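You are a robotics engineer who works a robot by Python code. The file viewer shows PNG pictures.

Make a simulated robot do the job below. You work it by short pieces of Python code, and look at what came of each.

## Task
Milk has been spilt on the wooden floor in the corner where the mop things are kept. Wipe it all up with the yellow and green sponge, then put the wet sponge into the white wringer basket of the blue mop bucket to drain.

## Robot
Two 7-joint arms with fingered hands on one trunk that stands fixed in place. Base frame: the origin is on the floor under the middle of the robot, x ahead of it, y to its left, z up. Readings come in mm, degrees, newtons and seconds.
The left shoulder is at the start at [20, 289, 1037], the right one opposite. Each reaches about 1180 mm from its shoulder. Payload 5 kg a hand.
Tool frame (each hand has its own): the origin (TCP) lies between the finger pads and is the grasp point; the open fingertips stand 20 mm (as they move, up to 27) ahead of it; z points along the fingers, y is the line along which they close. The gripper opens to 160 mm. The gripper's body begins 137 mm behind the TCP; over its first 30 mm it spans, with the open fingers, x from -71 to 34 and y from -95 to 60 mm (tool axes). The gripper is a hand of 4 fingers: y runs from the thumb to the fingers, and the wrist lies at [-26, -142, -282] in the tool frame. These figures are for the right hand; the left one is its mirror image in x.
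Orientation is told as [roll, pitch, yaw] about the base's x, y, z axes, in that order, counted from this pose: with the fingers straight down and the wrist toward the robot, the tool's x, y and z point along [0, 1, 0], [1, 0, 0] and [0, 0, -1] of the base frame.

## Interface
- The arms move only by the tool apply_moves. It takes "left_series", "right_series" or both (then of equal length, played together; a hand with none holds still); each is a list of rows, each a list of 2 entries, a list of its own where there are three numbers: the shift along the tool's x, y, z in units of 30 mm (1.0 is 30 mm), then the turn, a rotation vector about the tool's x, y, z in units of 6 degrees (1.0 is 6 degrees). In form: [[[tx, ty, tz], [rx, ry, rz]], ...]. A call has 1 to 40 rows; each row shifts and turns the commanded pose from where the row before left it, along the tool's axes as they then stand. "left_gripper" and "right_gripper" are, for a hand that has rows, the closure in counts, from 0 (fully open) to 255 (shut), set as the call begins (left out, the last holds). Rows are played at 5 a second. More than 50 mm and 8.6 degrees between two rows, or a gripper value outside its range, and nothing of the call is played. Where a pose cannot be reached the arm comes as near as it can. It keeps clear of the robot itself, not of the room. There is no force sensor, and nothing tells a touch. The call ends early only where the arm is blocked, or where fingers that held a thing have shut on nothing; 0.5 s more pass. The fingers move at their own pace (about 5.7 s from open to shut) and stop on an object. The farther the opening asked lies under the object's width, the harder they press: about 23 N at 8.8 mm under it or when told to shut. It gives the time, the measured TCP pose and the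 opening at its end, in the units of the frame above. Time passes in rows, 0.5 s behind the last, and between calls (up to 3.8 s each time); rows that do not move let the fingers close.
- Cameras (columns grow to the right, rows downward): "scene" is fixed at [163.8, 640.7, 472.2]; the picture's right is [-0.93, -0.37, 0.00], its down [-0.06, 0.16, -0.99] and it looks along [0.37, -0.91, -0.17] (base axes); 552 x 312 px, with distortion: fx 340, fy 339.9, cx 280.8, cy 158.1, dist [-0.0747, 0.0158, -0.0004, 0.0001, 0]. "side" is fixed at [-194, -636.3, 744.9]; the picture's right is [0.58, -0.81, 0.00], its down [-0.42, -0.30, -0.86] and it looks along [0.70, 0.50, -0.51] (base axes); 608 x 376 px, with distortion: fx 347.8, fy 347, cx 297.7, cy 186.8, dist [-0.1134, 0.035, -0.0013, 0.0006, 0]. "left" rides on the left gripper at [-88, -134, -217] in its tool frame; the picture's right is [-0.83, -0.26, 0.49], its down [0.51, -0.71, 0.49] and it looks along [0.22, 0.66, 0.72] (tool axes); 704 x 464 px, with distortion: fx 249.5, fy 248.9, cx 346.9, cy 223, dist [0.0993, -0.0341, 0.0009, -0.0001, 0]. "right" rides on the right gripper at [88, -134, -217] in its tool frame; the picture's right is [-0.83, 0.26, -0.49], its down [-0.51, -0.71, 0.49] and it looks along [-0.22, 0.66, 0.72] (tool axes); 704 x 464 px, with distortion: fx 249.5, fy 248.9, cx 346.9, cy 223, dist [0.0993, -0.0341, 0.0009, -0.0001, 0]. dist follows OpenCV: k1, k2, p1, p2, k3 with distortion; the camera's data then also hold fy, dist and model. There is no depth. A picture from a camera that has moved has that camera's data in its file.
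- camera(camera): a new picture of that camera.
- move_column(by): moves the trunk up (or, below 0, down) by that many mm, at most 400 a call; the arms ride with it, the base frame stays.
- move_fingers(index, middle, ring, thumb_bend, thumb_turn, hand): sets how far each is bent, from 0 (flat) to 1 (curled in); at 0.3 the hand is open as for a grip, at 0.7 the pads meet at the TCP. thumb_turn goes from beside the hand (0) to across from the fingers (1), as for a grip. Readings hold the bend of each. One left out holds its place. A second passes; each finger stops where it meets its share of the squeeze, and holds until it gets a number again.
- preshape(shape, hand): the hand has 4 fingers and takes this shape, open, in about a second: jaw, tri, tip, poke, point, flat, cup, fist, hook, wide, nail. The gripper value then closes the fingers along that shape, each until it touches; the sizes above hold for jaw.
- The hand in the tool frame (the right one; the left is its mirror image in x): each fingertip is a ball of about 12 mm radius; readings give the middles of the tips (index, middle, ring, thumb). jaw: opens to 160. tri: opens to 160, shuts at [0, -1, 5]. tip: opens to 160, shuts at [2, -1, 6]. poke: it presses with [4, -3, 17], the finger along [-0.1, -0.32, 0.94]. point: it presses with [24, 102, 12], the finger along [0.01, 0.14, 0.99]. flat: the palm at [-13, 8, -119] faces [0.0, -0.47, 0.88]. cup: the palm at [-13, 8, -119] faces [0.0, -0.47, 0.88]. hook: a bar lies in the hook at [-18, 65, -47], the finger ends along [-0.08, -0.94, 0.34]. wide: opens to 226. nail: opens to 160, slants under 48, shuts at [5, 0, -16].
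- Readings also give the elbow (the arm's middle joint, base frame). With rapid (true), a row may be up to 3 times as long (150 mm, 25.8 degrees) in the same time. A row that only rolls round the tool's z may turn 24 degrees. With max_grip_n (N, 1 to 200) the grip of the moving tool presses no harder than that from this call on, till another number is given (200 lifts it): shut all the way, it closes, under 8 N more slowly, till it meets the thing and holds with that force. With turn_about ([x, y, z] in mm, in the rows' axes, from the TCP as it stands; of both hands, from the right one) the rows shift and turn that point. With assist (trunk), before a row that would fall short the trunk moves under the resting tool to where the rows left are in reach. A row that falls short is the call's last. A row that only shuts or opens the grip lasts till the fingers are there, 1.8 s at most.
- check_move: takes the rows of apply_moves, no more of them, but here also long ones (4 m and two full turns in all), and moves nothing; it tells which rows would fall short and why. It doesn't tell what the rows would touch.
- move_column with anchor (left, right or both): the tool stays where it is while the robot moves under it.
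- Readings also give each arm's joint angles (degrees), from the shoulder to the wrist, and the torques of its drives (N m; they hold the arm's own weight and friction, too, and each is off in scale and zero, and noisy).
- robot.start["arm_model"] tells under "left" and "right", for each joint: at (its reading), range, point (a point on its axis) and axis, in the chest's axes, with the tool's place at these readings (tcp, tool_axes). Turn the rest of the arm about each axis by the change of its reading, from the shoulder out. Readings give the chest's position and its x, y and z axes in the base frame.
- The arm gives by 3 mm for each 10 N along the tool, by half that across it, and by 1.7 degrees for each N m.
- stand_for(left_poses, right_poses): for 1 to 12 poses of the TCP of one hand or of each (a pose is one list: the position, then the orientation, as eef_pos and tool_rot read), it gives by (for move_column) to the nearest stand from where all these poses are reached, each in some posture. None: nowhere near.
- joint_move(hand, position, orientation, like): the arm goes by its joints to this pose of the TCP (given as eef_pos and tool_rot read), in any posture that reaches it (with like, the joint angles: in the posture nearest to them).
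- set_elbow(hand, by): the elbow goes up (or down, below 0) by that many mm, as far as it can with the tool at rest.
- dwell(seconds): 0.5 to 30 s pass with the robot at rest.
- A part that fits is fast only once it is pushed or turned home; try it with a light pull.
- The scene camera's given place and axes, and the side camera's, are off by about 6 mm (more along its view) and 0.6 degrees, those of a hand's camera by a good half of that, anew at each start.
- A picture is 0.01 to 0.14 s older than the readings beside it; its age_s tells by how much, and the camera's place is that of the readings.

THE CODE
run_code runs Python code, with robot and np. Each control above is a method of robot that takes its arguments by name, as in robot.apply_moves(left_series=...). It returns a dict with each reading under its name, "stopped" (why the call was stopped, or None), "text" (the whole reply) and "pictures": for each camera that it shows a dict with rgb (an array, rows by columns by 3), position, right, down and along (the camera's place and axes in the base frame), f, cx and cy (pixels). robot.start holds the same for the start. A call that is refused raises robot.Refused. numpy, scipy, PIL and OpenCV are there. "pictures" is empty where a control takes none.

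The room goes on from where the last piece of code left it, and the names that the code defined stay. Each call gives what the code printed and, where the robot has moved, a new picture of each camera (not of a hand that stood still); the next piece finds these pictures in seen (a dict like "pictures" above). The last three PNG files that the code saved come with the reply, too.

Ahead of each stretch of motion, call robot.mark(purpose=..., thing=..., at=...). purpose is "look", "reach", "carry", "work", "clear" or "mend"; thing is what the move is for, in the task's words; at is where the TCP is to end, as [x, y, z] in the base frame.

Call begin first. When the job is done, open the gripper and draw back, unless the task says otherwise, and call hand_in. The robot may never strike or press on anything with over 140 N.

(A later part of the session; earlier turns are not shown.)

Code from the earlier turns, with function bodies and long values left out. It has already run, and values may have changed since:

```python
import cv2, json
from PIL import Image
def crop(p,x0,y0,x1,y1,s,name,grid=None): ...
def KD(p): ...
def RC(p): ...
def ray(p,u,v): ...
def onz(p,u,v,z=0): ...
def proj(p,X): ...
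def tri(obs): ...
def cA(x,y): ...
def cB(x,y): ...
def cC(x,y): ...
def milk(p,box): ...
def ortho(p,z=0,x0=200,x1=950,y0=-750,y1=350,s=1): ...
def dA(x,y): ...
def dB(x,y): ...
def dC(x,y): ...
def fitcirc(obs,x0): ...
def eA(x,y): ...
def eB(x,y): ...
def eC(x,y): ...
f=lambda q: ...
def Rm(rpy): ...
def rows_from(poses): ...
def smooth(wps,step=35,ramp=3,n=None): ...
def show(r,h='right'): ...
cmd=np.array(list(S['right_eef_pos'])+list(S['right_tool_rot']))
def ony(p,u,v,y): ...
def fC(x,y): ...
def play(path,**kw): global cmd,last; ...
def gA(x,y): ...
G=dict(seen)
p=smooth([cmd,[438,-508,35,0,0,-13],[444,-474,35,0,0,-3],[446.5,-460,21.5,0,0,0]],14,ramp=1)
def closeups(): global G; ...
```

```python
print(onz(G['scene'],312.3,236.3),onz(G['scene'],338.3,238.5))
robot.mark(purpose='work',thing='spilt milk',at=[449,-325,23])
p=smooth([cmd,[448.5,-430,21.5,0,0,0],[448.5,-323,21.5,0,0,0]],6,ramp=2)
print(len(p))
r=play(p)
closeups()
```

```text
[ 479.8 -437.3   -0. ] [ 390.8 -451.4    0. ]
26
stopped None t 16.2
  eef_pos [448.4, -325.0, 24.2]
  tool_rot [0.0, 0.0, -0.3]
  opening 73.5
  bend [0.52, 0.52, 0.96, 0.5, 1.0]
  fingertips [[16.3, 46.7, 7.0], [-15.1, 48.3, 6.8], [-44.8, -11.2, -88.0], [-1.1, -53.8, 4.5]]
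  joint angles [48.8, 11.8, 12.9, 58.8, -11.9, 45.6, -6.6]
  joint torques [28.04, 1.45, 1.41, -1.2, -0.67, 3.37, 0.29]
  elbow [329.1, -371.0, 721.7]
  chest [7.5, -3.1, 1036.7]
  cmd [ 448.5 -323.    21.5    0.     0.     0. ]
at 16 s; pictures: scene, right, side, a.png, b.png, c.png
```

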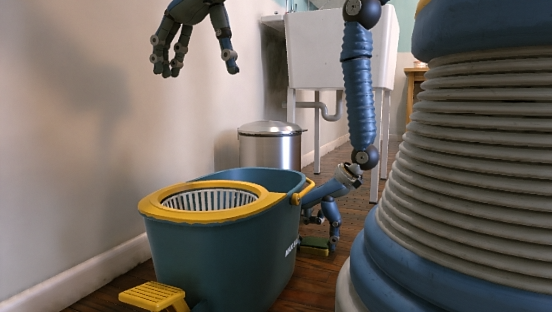

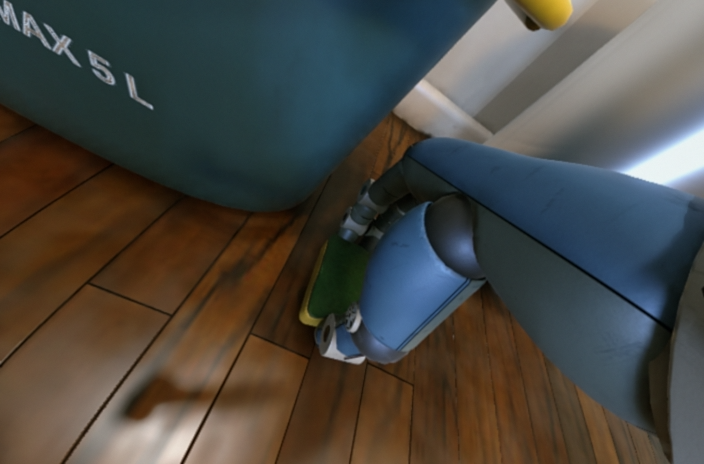

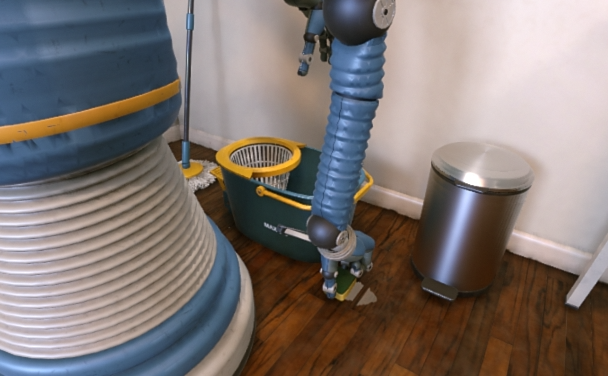

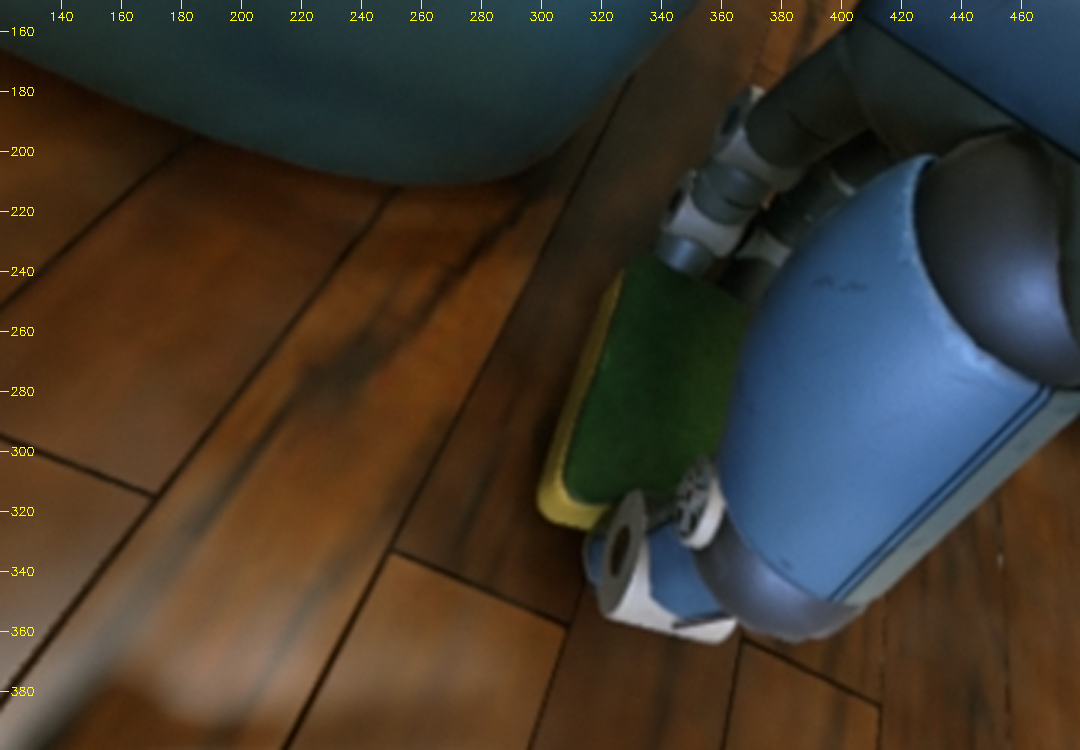

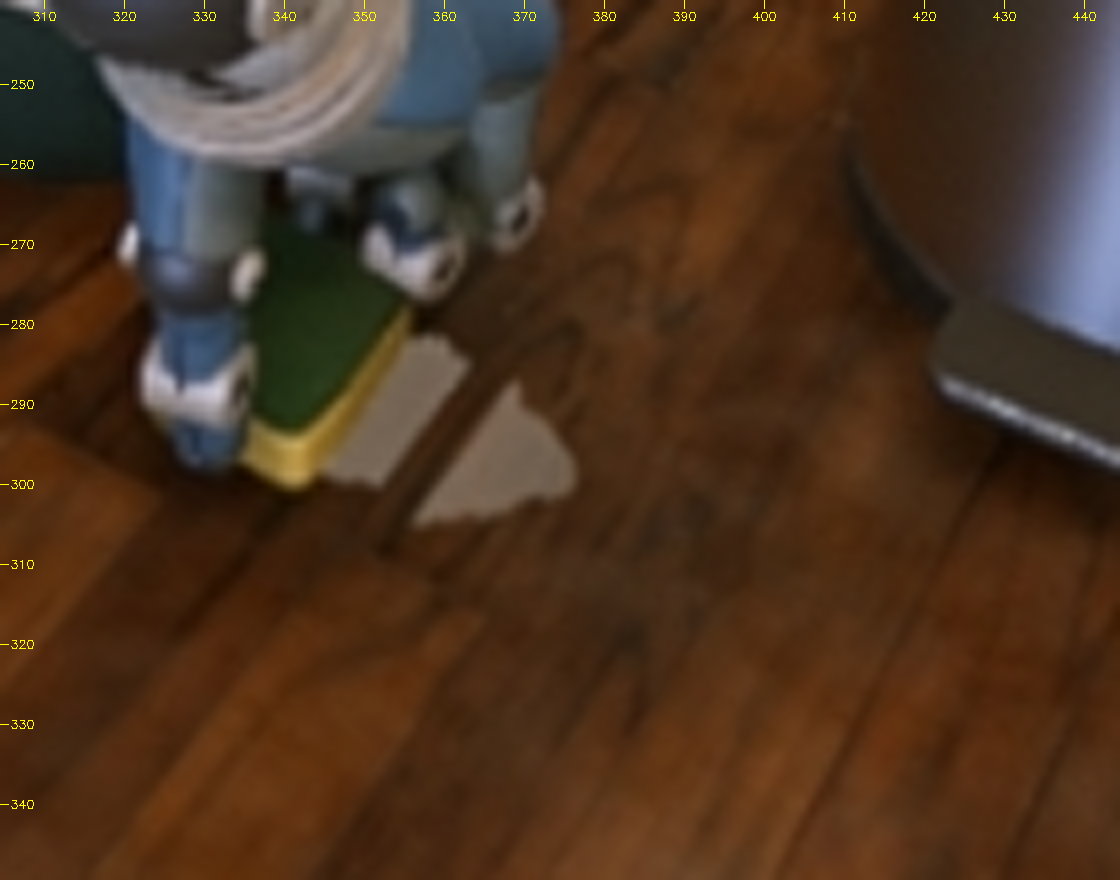

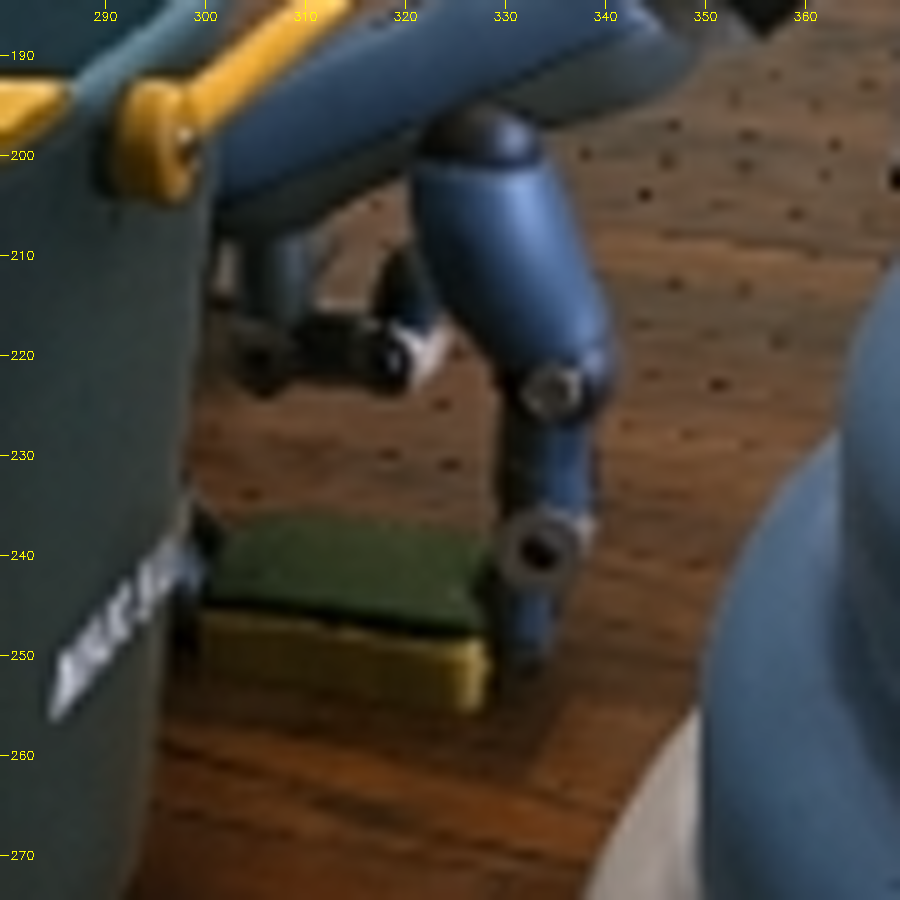

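```python
robot.mark(purpose='work',thing='spilt milk',at=[453,-465,23])
p=smooth([cmd,[453,-335,21,0,0,0],[453,-467,21,0,0,0]],7,ramp=2)
r=play(p)
closeups()
```

```text
stopped None t 21.1
  eef_pos [453.8, -466.1, 23.4]
  tool_rot [-0.1, 0.1, -0.3]
  opening 73.5
  bend [0.52, 0.52, 0.96, 0.5, 1.0]
  fingertips [[16.3, 46.7, 7.0], [-15.8, 47.2, 6.0], [-44.8, -11.2, -88.0], [-0.4, -54.7, 5.8]]
  joint angles [46.2, 20.4, 10.3, 50.2, -27.8, 40.8, 8.0]
  joint torques [26.49, 13.08, -1.85, -5.14, 0.56, 3.27, 0.0]
  elbow [301.4, -434.7, 721.0]
  chest [6.4, -1.9, 1035.3]
  cmd [ 453. -467.   21.    0.    0.    0.]
at 21 s; pictures: scene, right, side, a.png, b.png, c.png
```

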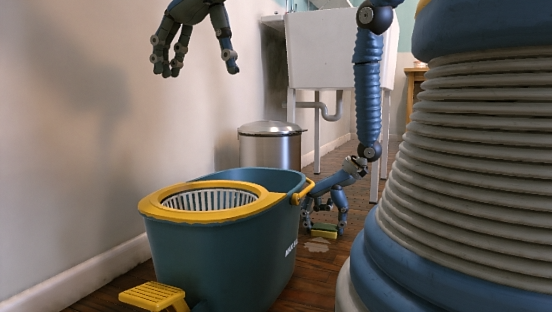

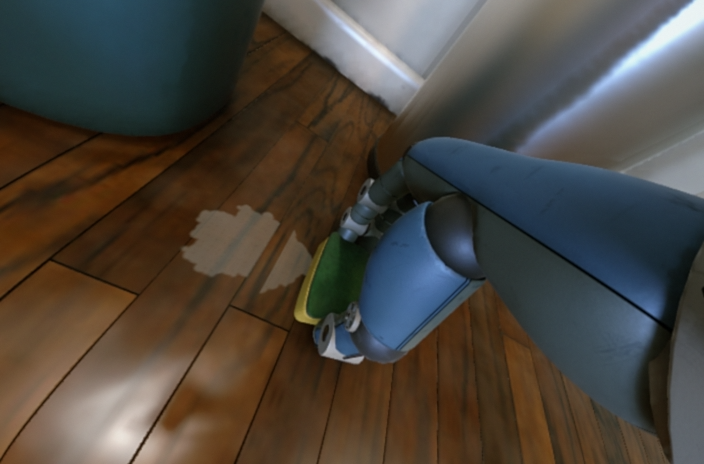

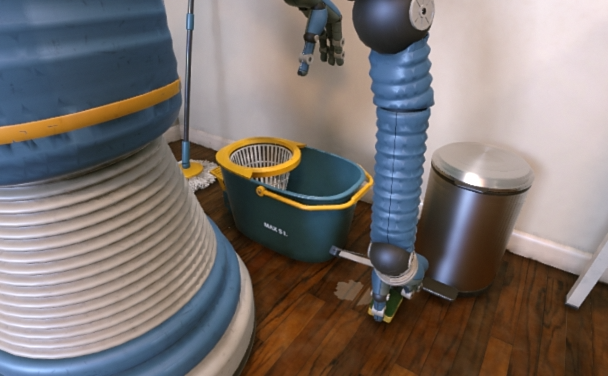

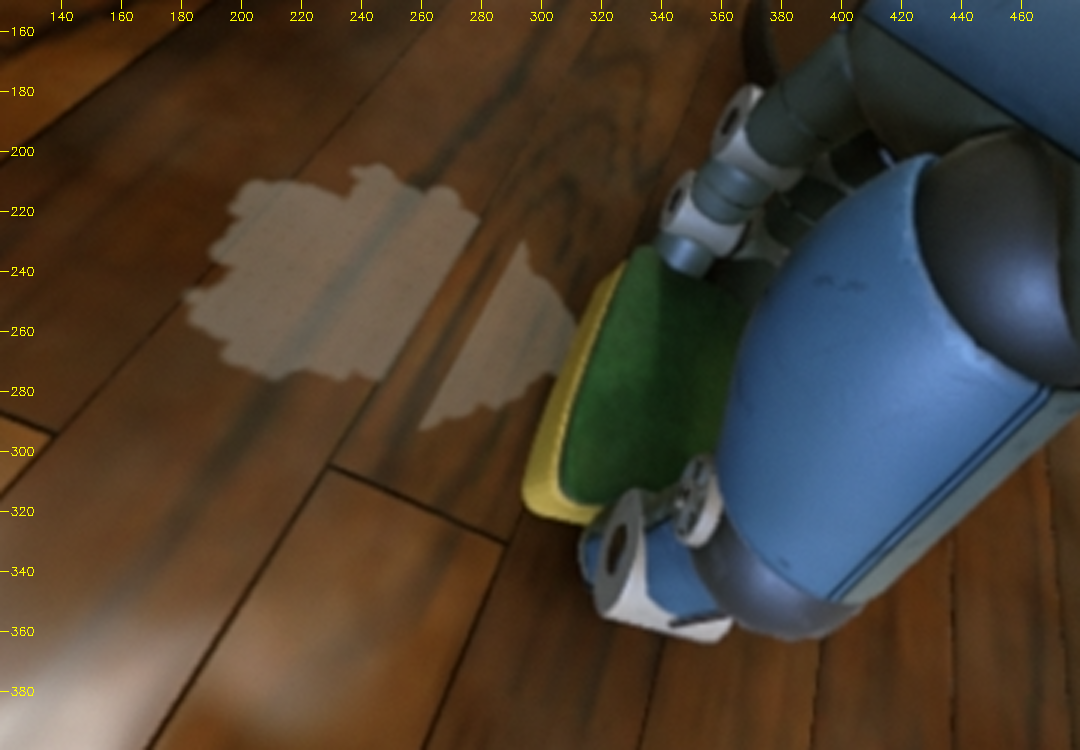

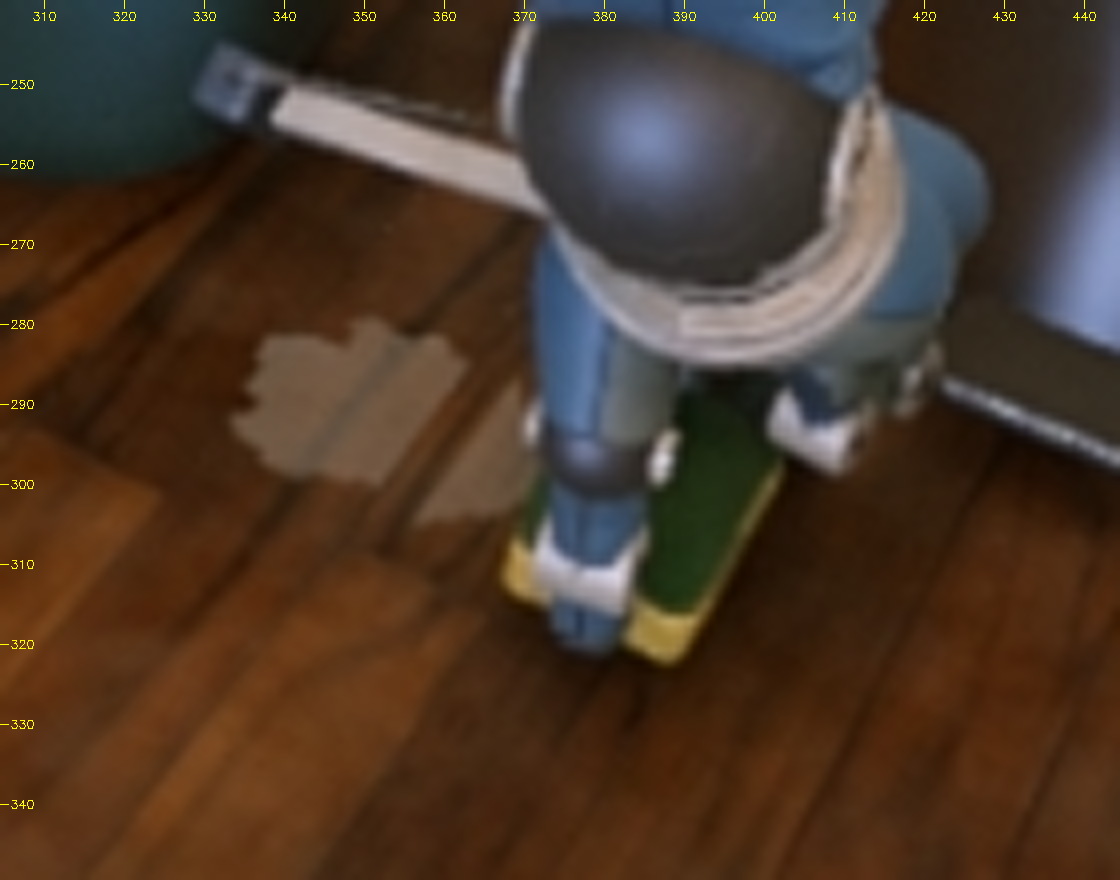

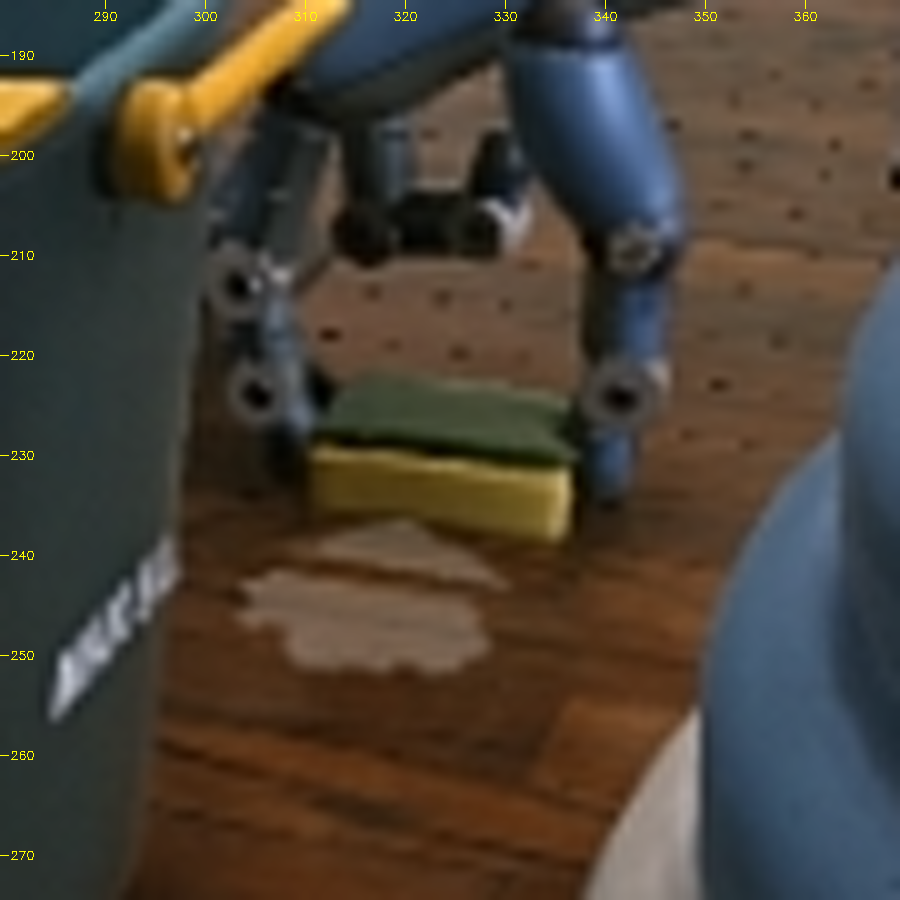

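```python
HIST=[dict(G)]
def filmview(G):
    a=ortho(G['right'],0,370,530,-480,-270,5); b=ortho(G['side'],0,370,530,-480,-270,5)
    Image.fromarray(np.clip(a*1.6,0,255).astype(np.uint8)).save('a.png');Image.fromarray(np.clip(b*1.6,0,255).astype(np.uint8)).save('b.png')
def samp(p,x,y):
    u,v=proj(p,[x,y,0])[0]; return cv2.getRectSubPix(p['rgb'],(3,3),(float(u),float(v))).reshape(-1,3).mean(0)
def filmvals(G):
    for xy in [(440,-335),(420,-360),(450,-365),(475,-370),(445,-386),(445,-405),(440,-295),(390,-360),(505,-370)]:
        print(xy,[samp(G[k],*xy) for k in ('right','side','scene')])
filmview(G);filmvals(G)
import os;print(os.listdir('.'))
```

```text
(440, -335) [array([114.7,  97.6,  79. ]), array([111.8,  87.2,  65.8]), array([113.2,  89.3,  70.7])]
(420, -360) [array([118.3, 101.1,  83.3]), array([107. ,  85.4,  67. ]), array([116.1,  95.1,  76.8])]
(450, -365) [array([114.6,  96.1,  76. ]), array([112.2,  86.7,  64.8]), array([115.7,  92.1,  72.6])]
(475, -370) [array([114.8,  94.4,  75.4]), array([113.4,  87.3,  64.3]), array([112.3,  89.9,  72. ])]
(445, -386) [array([86.8, 61.3, 35.1]), array([88.6, 55.2, 29. ]), array([100.1,  73.9,  50. ])]
(445, -405) [array([107.4,  90.6,  70.1]), array([112.6,  85.7,  62.3]), array([94.3, 69.6, 46.2])]
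(440, -295) [array([61.4, 31.9,  9.9]), array([58.9, 30.2,  9.6]), array([66. , 40.3, 20.4])]
(390, -360) [array([75.7, 57. , 36.2]), array([56.7, 33.9, 14.7]), array([71.8, 45.2, 21.9])]
(505, -370) [array([76.8, 50.6, 27. ]), array([72.2, 44.2, 22.1]), array([62.7, 40.4, 23.8])]
['now.json', '.link', '.new', 'a.png', '.mark', 'c.png', '.shown', 'printed.txt', 'pics', 'b.png']
at 21 s; pictures: a.png, b.png
```

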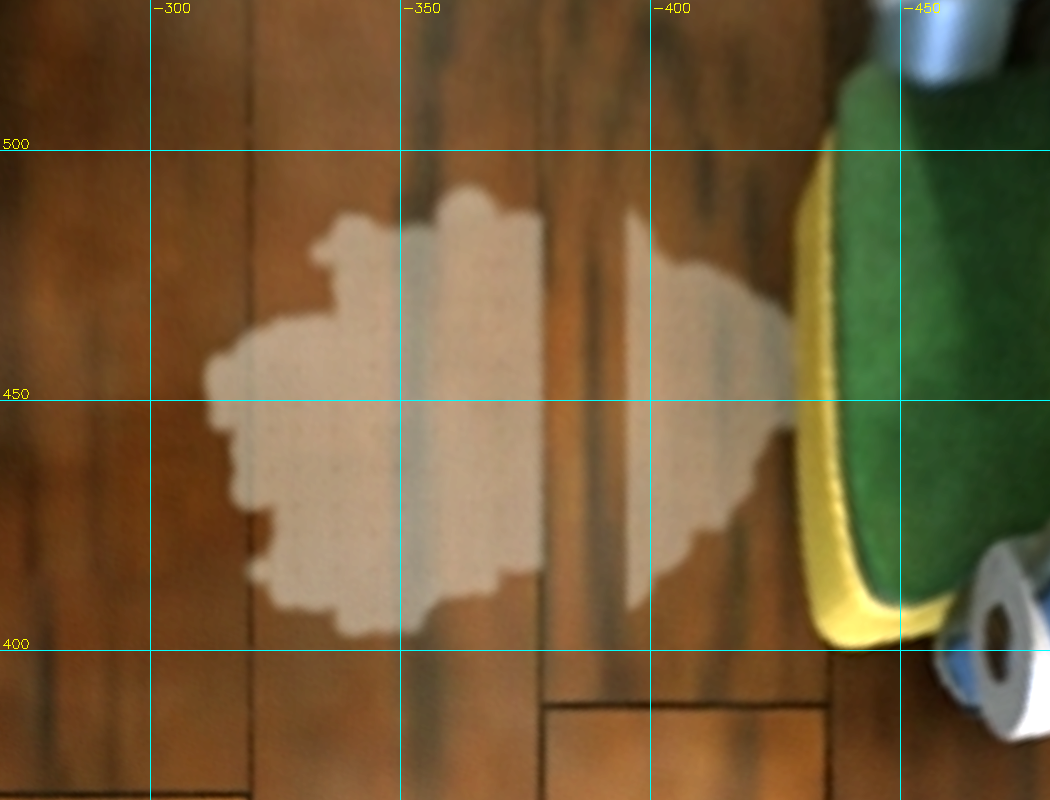

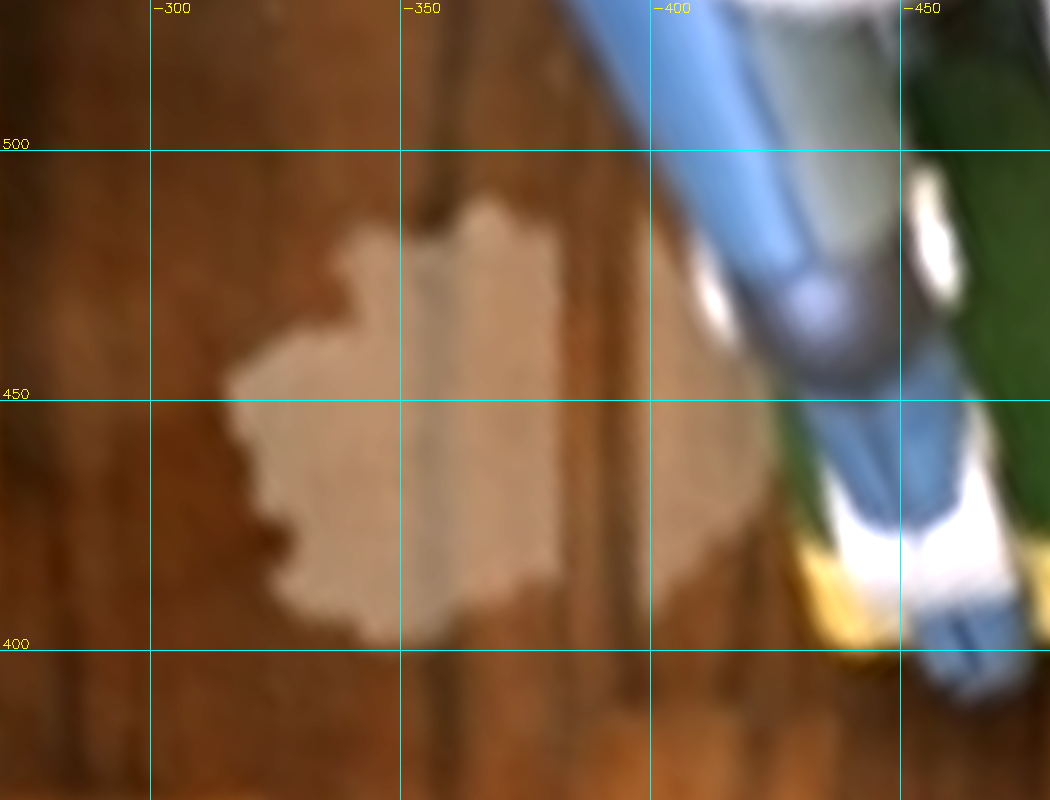

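```python
robot.mark(purpose='work',thing='spilt milk',at=[459,-472,22])
z=19.5
p=smooth([cmd,[445,-445,z,0,0,0],[444,-335,z,0,0,0],[451,-322,z,0,0,0],[459,-335,z,0,0,0],[459,-474,z,0,0,0]],11,ramp=2)
print(len(p))
r=play(p)
closeups();HIST.append(dict(G));filmview(G);filmvals(G)
```

```text
31
stopped None t 27.7
  eef_pos [459.4, -473.2, 22.7]
  tool_rot [-0.1, 0.0, -0.3]
  opening 73.7
  bend [0.52, 0.52, 0.96, 0.5, 1.0]
  fingertips [[16.3, 46.7, 7.0], [-15.8, 47.2, 6.0], [-44.8, -11.2, -88.0], [-0.4, -54.7, 5.8]]
  joint angles [45.6, 20.7, 10.8, 48.3, -29.3, 39.6, 9.1]
  joint torques [26.57, 12.77, -1.83, -5.44, 0.6, 3.12, 0.04]
  elbow [298.0, -440.8, 717.8]
  chest [6.4, -1.9, 1035.2]
  cmd [ 459.  -474.    19.5    0.     0.     0. ]
(440, -335) [array([87.3, 65.7, 42.7]), array([93.9, 63.4, 39.3]), array([96.1, 68.3, 45.3])]
(420, -360) [array([93.2, 72.8, 51.9]), array([87.1, 63.7, 43.1]), array([97. , 72.6, 51.1])]
(450, -365) [array([89.9, 66.8, 44.9]), array([95.9, 65.7, 41.4]), array([96.7, 68.8, 45.7])]
(475, -370) [array([88.9, 64.7, 42.6]), array([97.6, 66.7, 41. ]), array([92.3, 66.4, 44.7])]
(445, -386) [array([75. , 53.8, 31.2]), array([88.9, 54.3, 26.8]), array([93.2, 63. , 35.7])]
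(445, -405) [array([85.7, 64.8, 42.8]), array([101.7,  69.2,  43.1]), array([90.8, 61.4, 35.7])]
(440, -295) [array([54.1, 27.9,  7.9]), array([59.3, 30.2,  9.8]), array([65.1, 39.6, 19.6])]
(390, -360) [array([68.7, 50.8, 31.1]), array([56.2, 33.9, 15.4]), array([72.4, 45.1, 22.7])]
(505, -370) [array([68., 44., 23.]), array([73.3, 44.6, 22.1]), array([64.8, 40. , 23.6])]
at 28 s; pictures: scene, right, side, c.png, a.png, b.png
```

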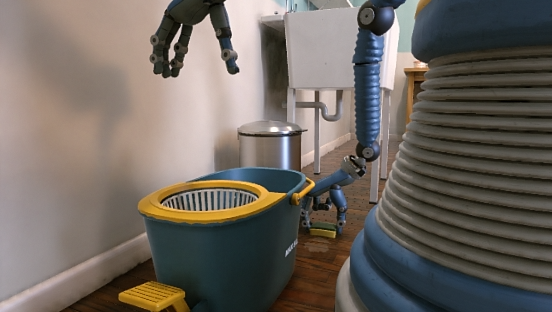

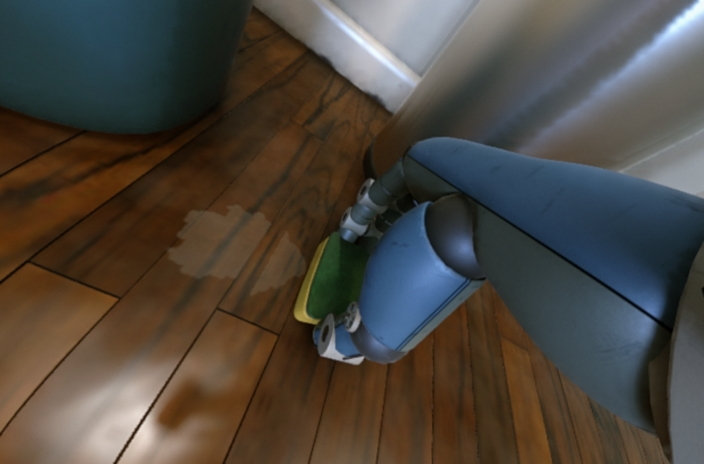

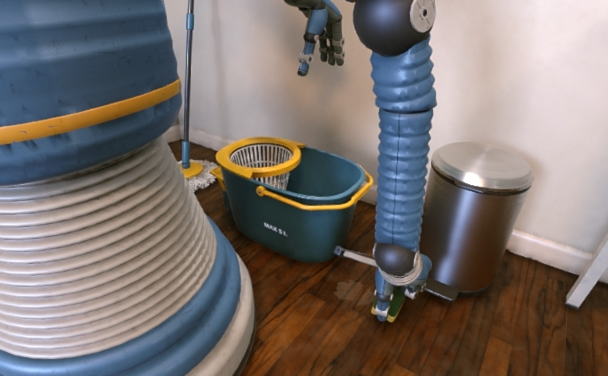

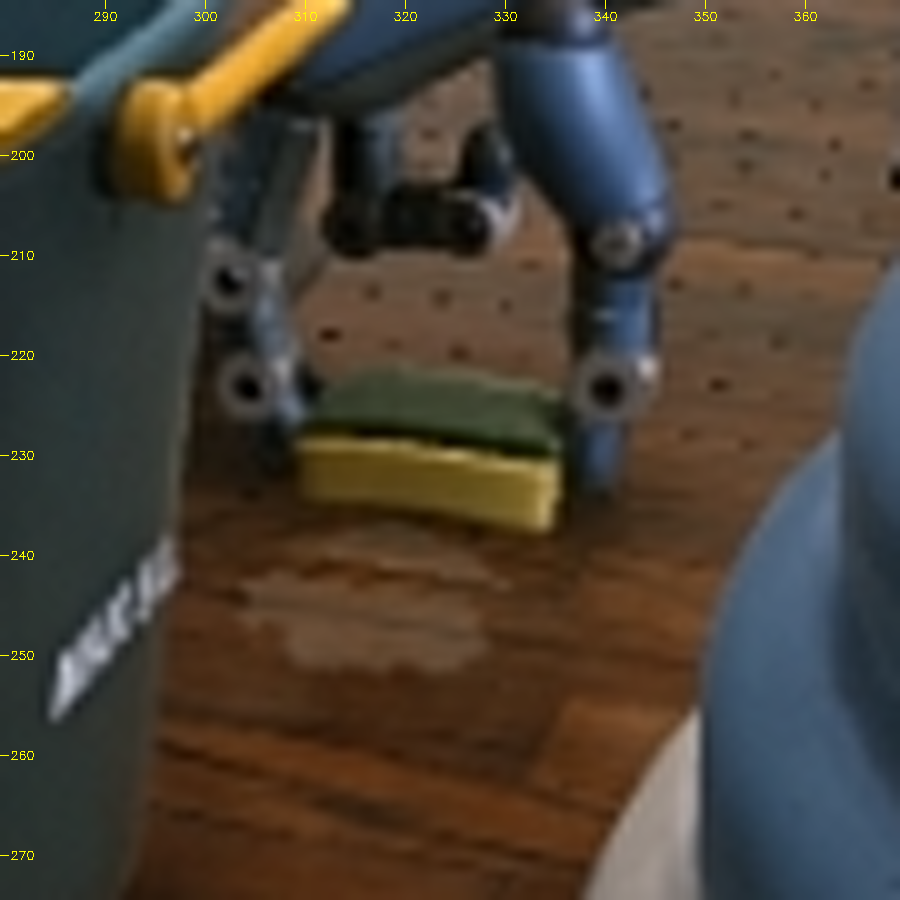

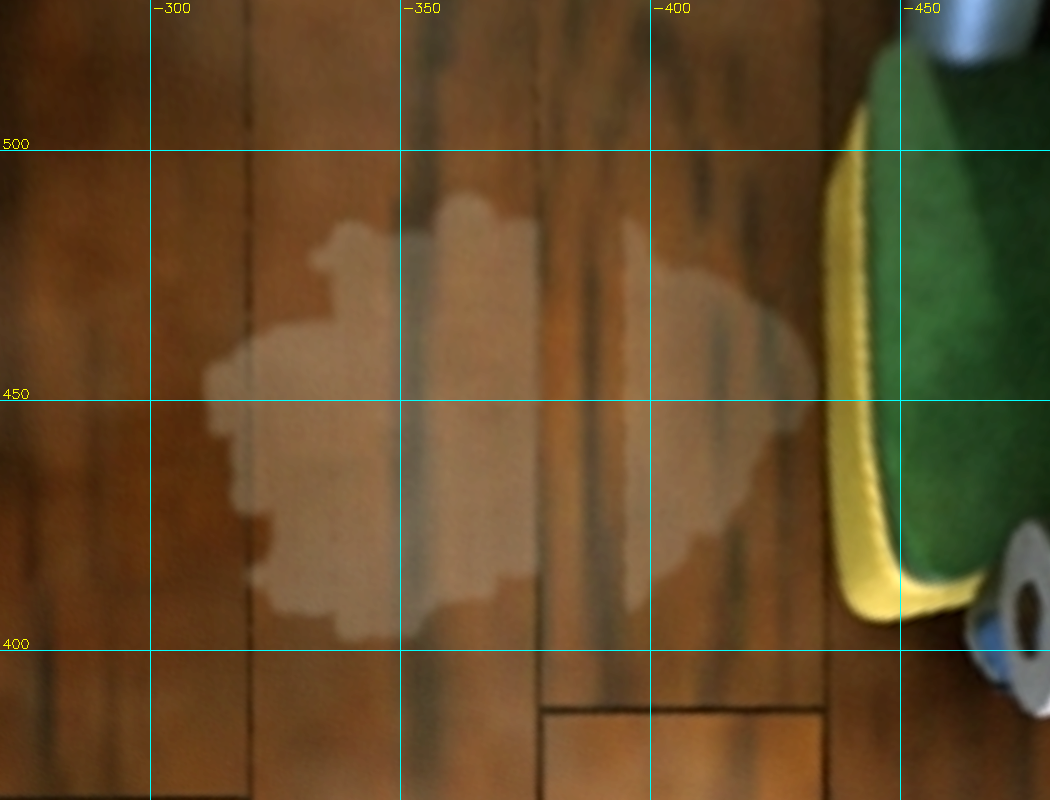

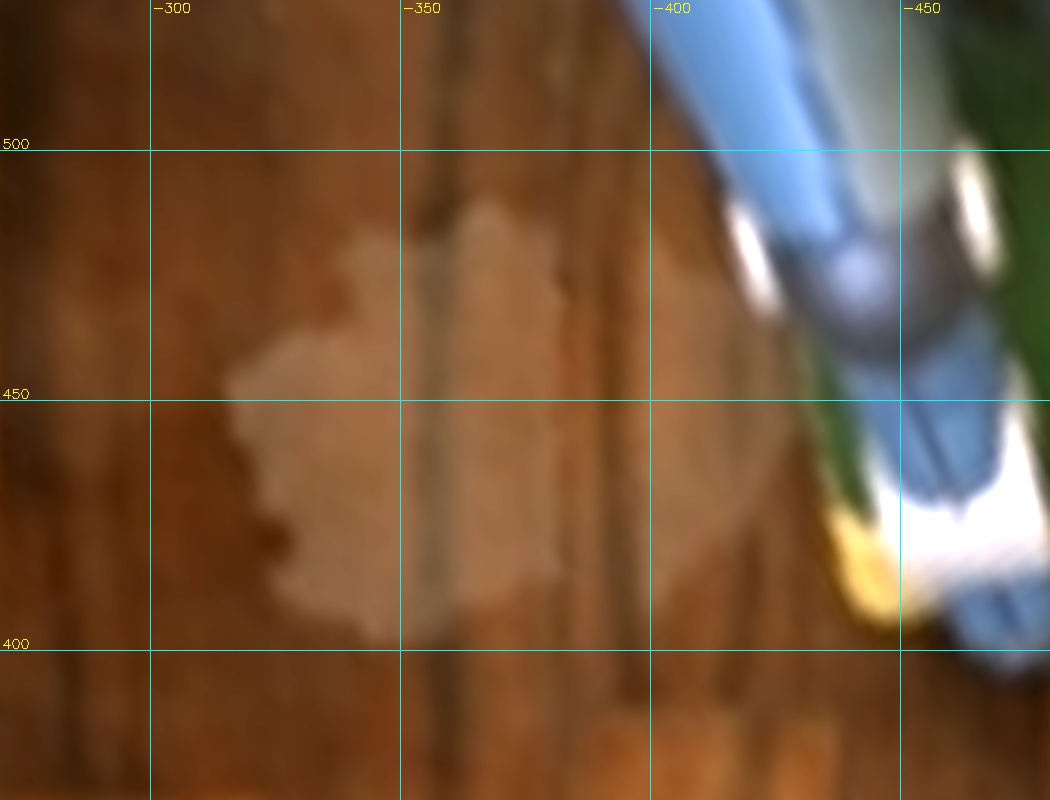

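```python
robot.mark(purpose='work',thing='spilt milk',at=[446,-470,22])
p=smooth([cmd,[458,-445,z,0,0,0],[458,-335,z,0,0,0],[452,-322,z,0,0,0],[446,-335,z,0,0,0],[446,-472,z,0,0,0]],11,ramp=2)
r=play(p)
closeups();HIST.append(dict(G));filmview(G);filmvals(G)
```

```text
stopped None t 34.3
  eef_pos [446.7, -471.0, 20.7]
  tool_rot [0.0, 0.0, -0.2]
  opening 73.7
  bend [0.52, 0.52, 0.96, 0.5, 1.0]
  fingertips [[16.3, 46.7, 7.0], [-14.9, 48.5, 6.7], [-44.8, -11.2, -88.0], [-0.4, -54.7, 5.8]]
  joint angles [45.7, 21.0, 10.8, 50.2, -28.7, 41.3, 8.0]
  joint torques [25.48, 14.02, -2.2, -4.67, 0.56, 3.27, -0.04]
  elbow [294.8, -444.0, 718.3]
  chest [6.4, -1.9, 1034.8]
  cmd [ 446.  -472.    19.5    0.     0.     0. ]
(440, -335) [array([88.9, 58. , 31.4]), array([82.6, 49.4, 24.7]), array([85.6, 54.9, 31.6])]
(420, -360) [array([98.2, 70.1, 44.2]), array([75.4, 50.4, 29.9]), array([85.1, 58.1, 34.3])]
(450, -365) [array([95.4, 64.2, 37.3]), array([87.4, 54.1, 29.2]), array([86.4, 56.4, 31.2])]
(475, -370) [array([93.9, 62.1, 36.1]), array([89.4, 54.7, 28.9]), array([79.8, 52.4, 31.1])]
(445, -386) [array([82.9, 59.3, 35.4]), array([88.7, 53.4, 26.7]), array([88.6, 56. , 28.2])]
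(445, -405) [array([88. , 61.4, 36.2]), array([93.6, 58.8, 31.4]), array([84.8, 54.7, 28.3])]
(440, -295) [array([61.4, 32.7,  9.2]), array([60.2, 30.9,  9.4]), array([67.6, 41. , 20.7])]
(390, -360) [array([75.1, 55.9, 34.3]), array([55.9, 34. , 14.9]), array([71.2, 44.3, 21.3])]
(505, -370) [array([73. , 49.6, 27.1]), array([71. , 43.1, 21.8]), array([64.3, 43.1, 27.3])]
at 34 s; pictures: scene, right, side, c.png, a.png, b.png
```

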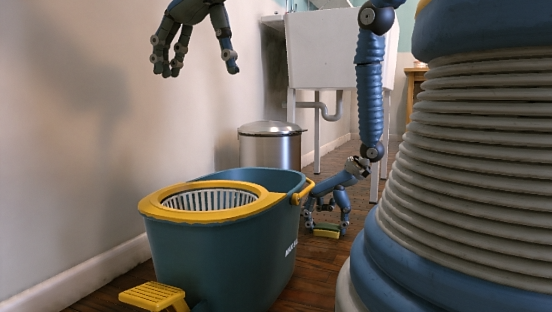

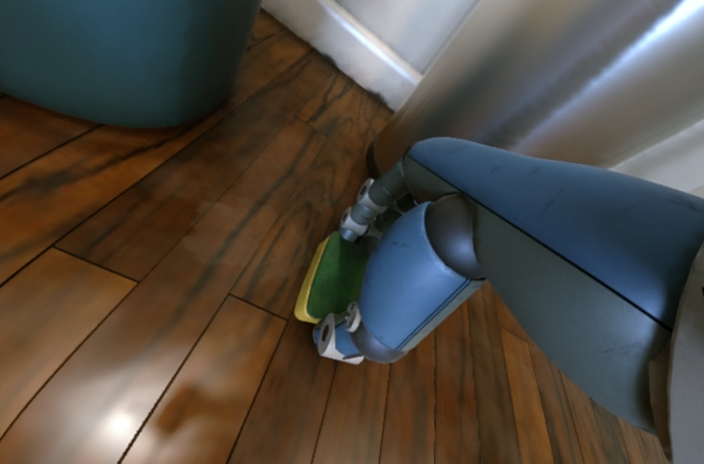

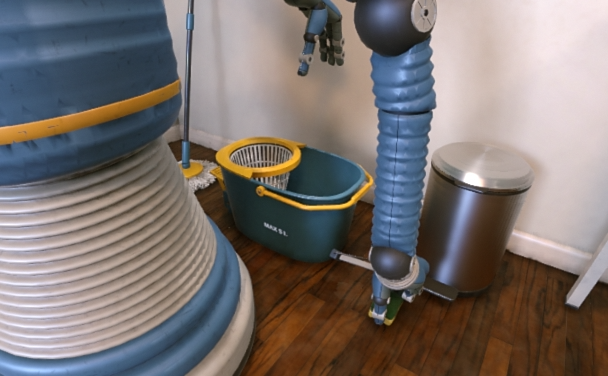

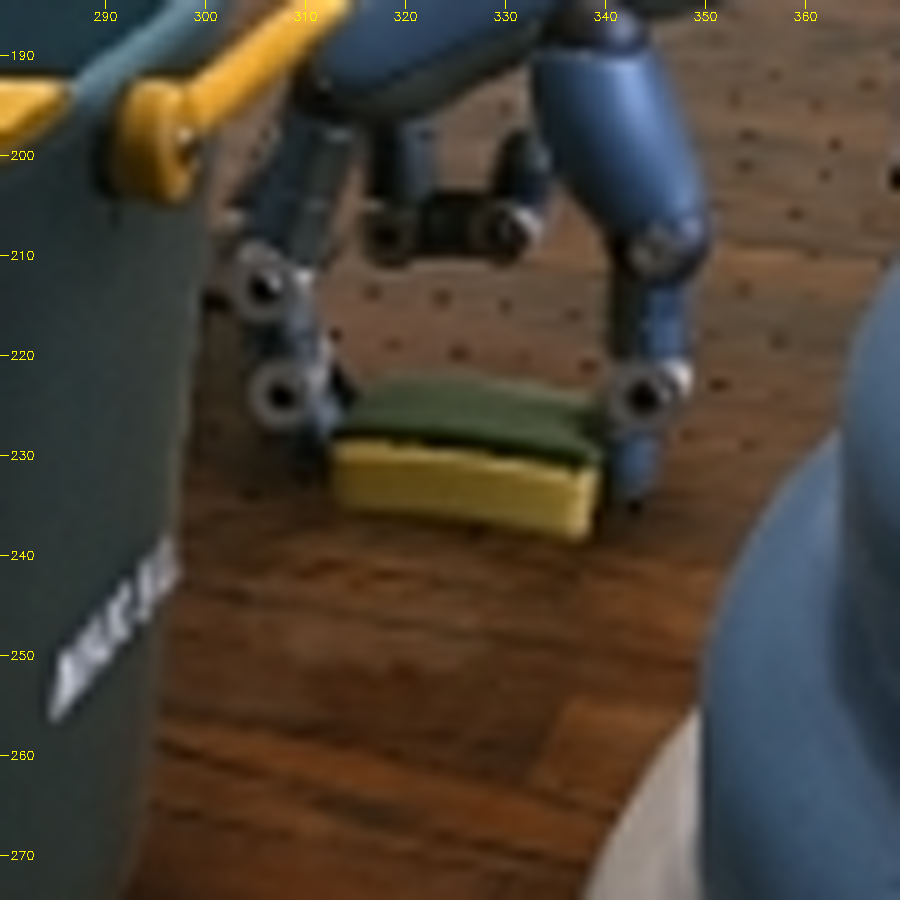

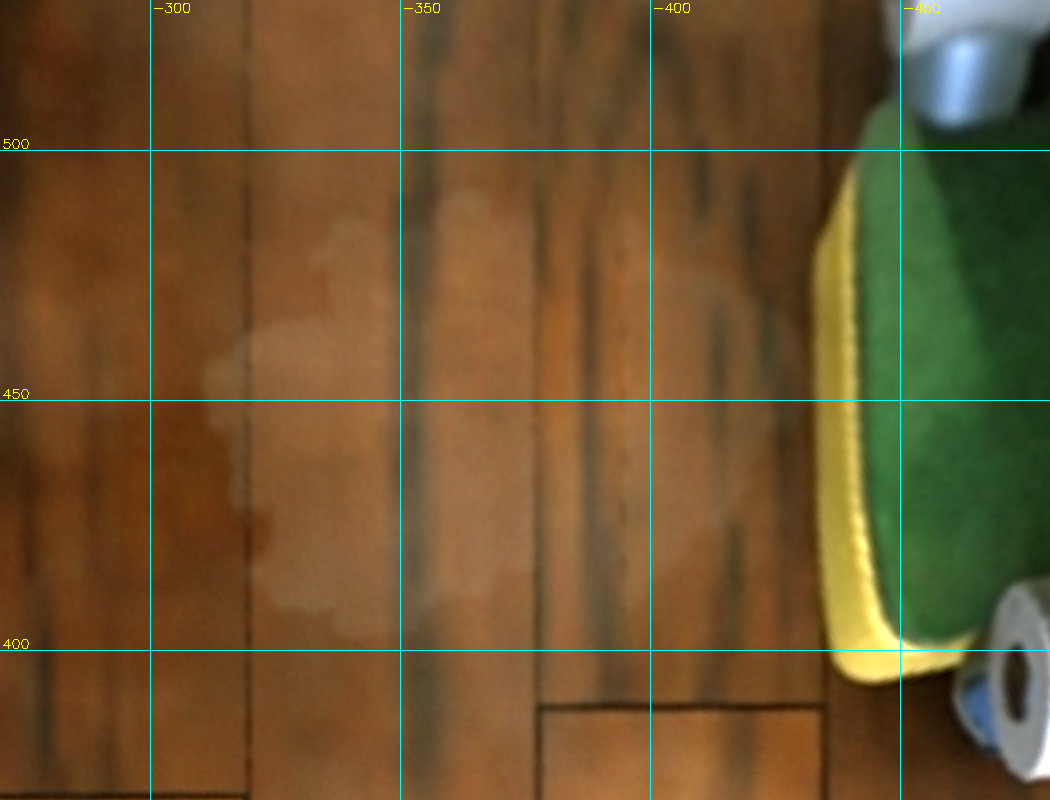

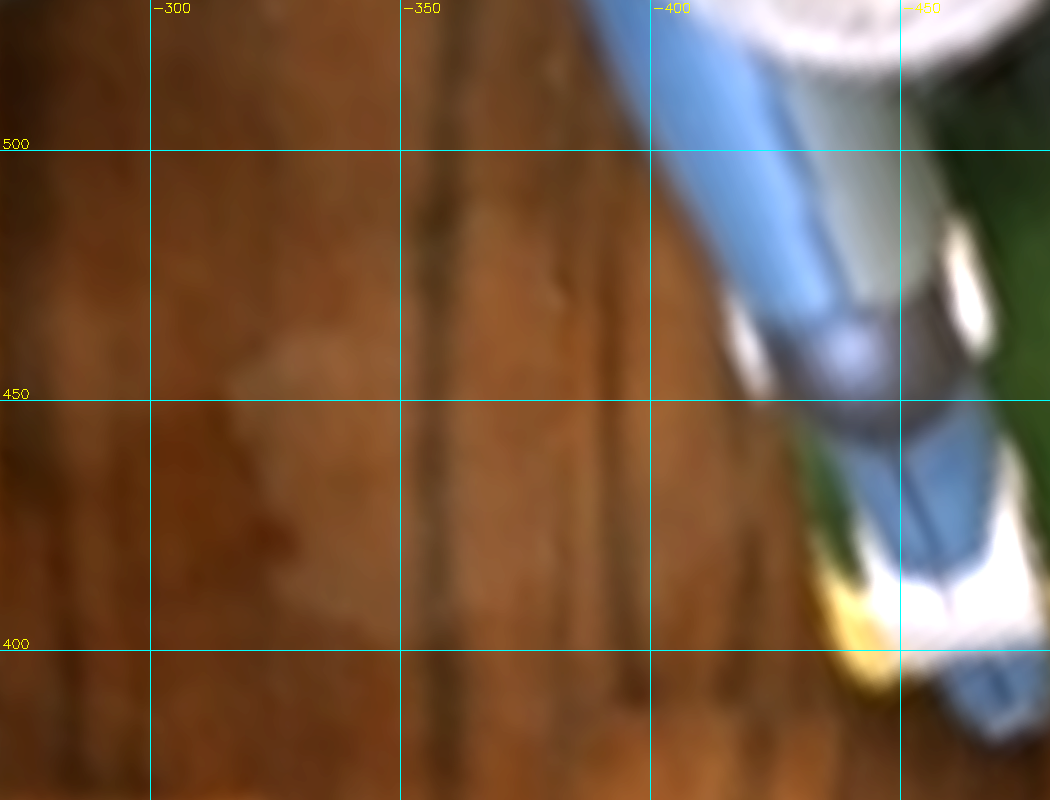

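```python
r=robot.dwell(seconds=3)
closeups();HIST.append(dict(G));filmview(G);filmvals(G)
T=np.array(r['right_eef_pos']);Rt=Rm(r['right_tool_rot'])
def hC(x,y):return 280+x/10-.5,185+y/10-.5
for n,(a,xx) in {'midPIPout':((203,295),-10),'idxPIP':((258,285),26),'idxPIPout':((221,285),26),'idxDIP':((282,396),26),'idxtip':((318,460),16),'MCPout':((268,110),14),'thMCP':((660,250),18),'thMCPout':((712,235),0),'thIP':((645,398),14),'thIPout':((693,385),-14),'thtip':((632,470),0),'ringPIP':((388,238),-35),'ringDIP':((497,235),-35)}.items():
    print(n,Rt.T@(ony(G['scene'],*hC(*a),T[1]+xx)-T))
L=robot.camera(camera='left')['pictures']['left']
Image.fromarray(ortho(L,139,440,690,-80,200,4)).save('c.png')
```

```text
(440, -335) [array([84.1, 53.3, 26. ]), array([79.1, 45.4, 20.7]), array([81.7, 50.7, 27.4])]
(420, -360) [array([92.7, 63.9, 38.2]), array([72.2, 45.9, 25.6]), array([83. , 55.1, 31.7])]
(450, -365) [array([89.4, 57.3, 31.2]), array([84.8, 50.8, 24.8]), array([82.7, 51.8, 27.1])]
(475, -370) [array([88.1, 56. , 30. ]), array([86.7, 51.1, 25. ]), array([74.3, 46.4, 24.4])]
(445, -386) [array([76.3, 55.6, 33.8]), array([88.4, 52.7, 26.7]), array([86.6, 53.2, 24.9])]
(445, -405) [array([84. , 57.2, 32.4]), array([91.8, 56.7, 29.2]), array([84.1, 53.6, 26.2])]
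(440, -295) [array([59.9, 30.3,  8.4]), array([60.1, 30.7,  9.8]), array([67.1, 41.4, 21.1])]
(390, -360) [array([74.7, 54.7, 33.6]), array([55.6, 32.7, 15.2]), array([70.4, 44.6, 21.1])]
(505, -370) [array([69.7, 47.4, 25.7]), array([71.4, 43.3, 22.1]), array([65. , 43.6, 27. ])]
midPIPout [ -9.6  95.1 -38.9]
idxPIP [ 26.2  62.6 -58.5]
idxPIPout [ 26.3  76.2 -56.8]
idxDIP [ 26.2  53.1 -18.8]
idxtip [16.2 42.6  7.3]
MCPout [  14.1   63.7 -118.7]
thMCP [ 17.5 -76.3 -85.8]
thMCPout [ -0.6 -90.4 -87.2]
thIP [ 13.6 -72.4 -31.2]
thIPout [-14.5 -83.5 -27.5]
thtip [ -0.3 -66.1   1.1]
ringPIP [-34.9  33.1 -60.5]
ringDIP [-35.2  -7.2 -66.5]
at 37 s; pictures: scene, side, a.png, b.png, c.png
```

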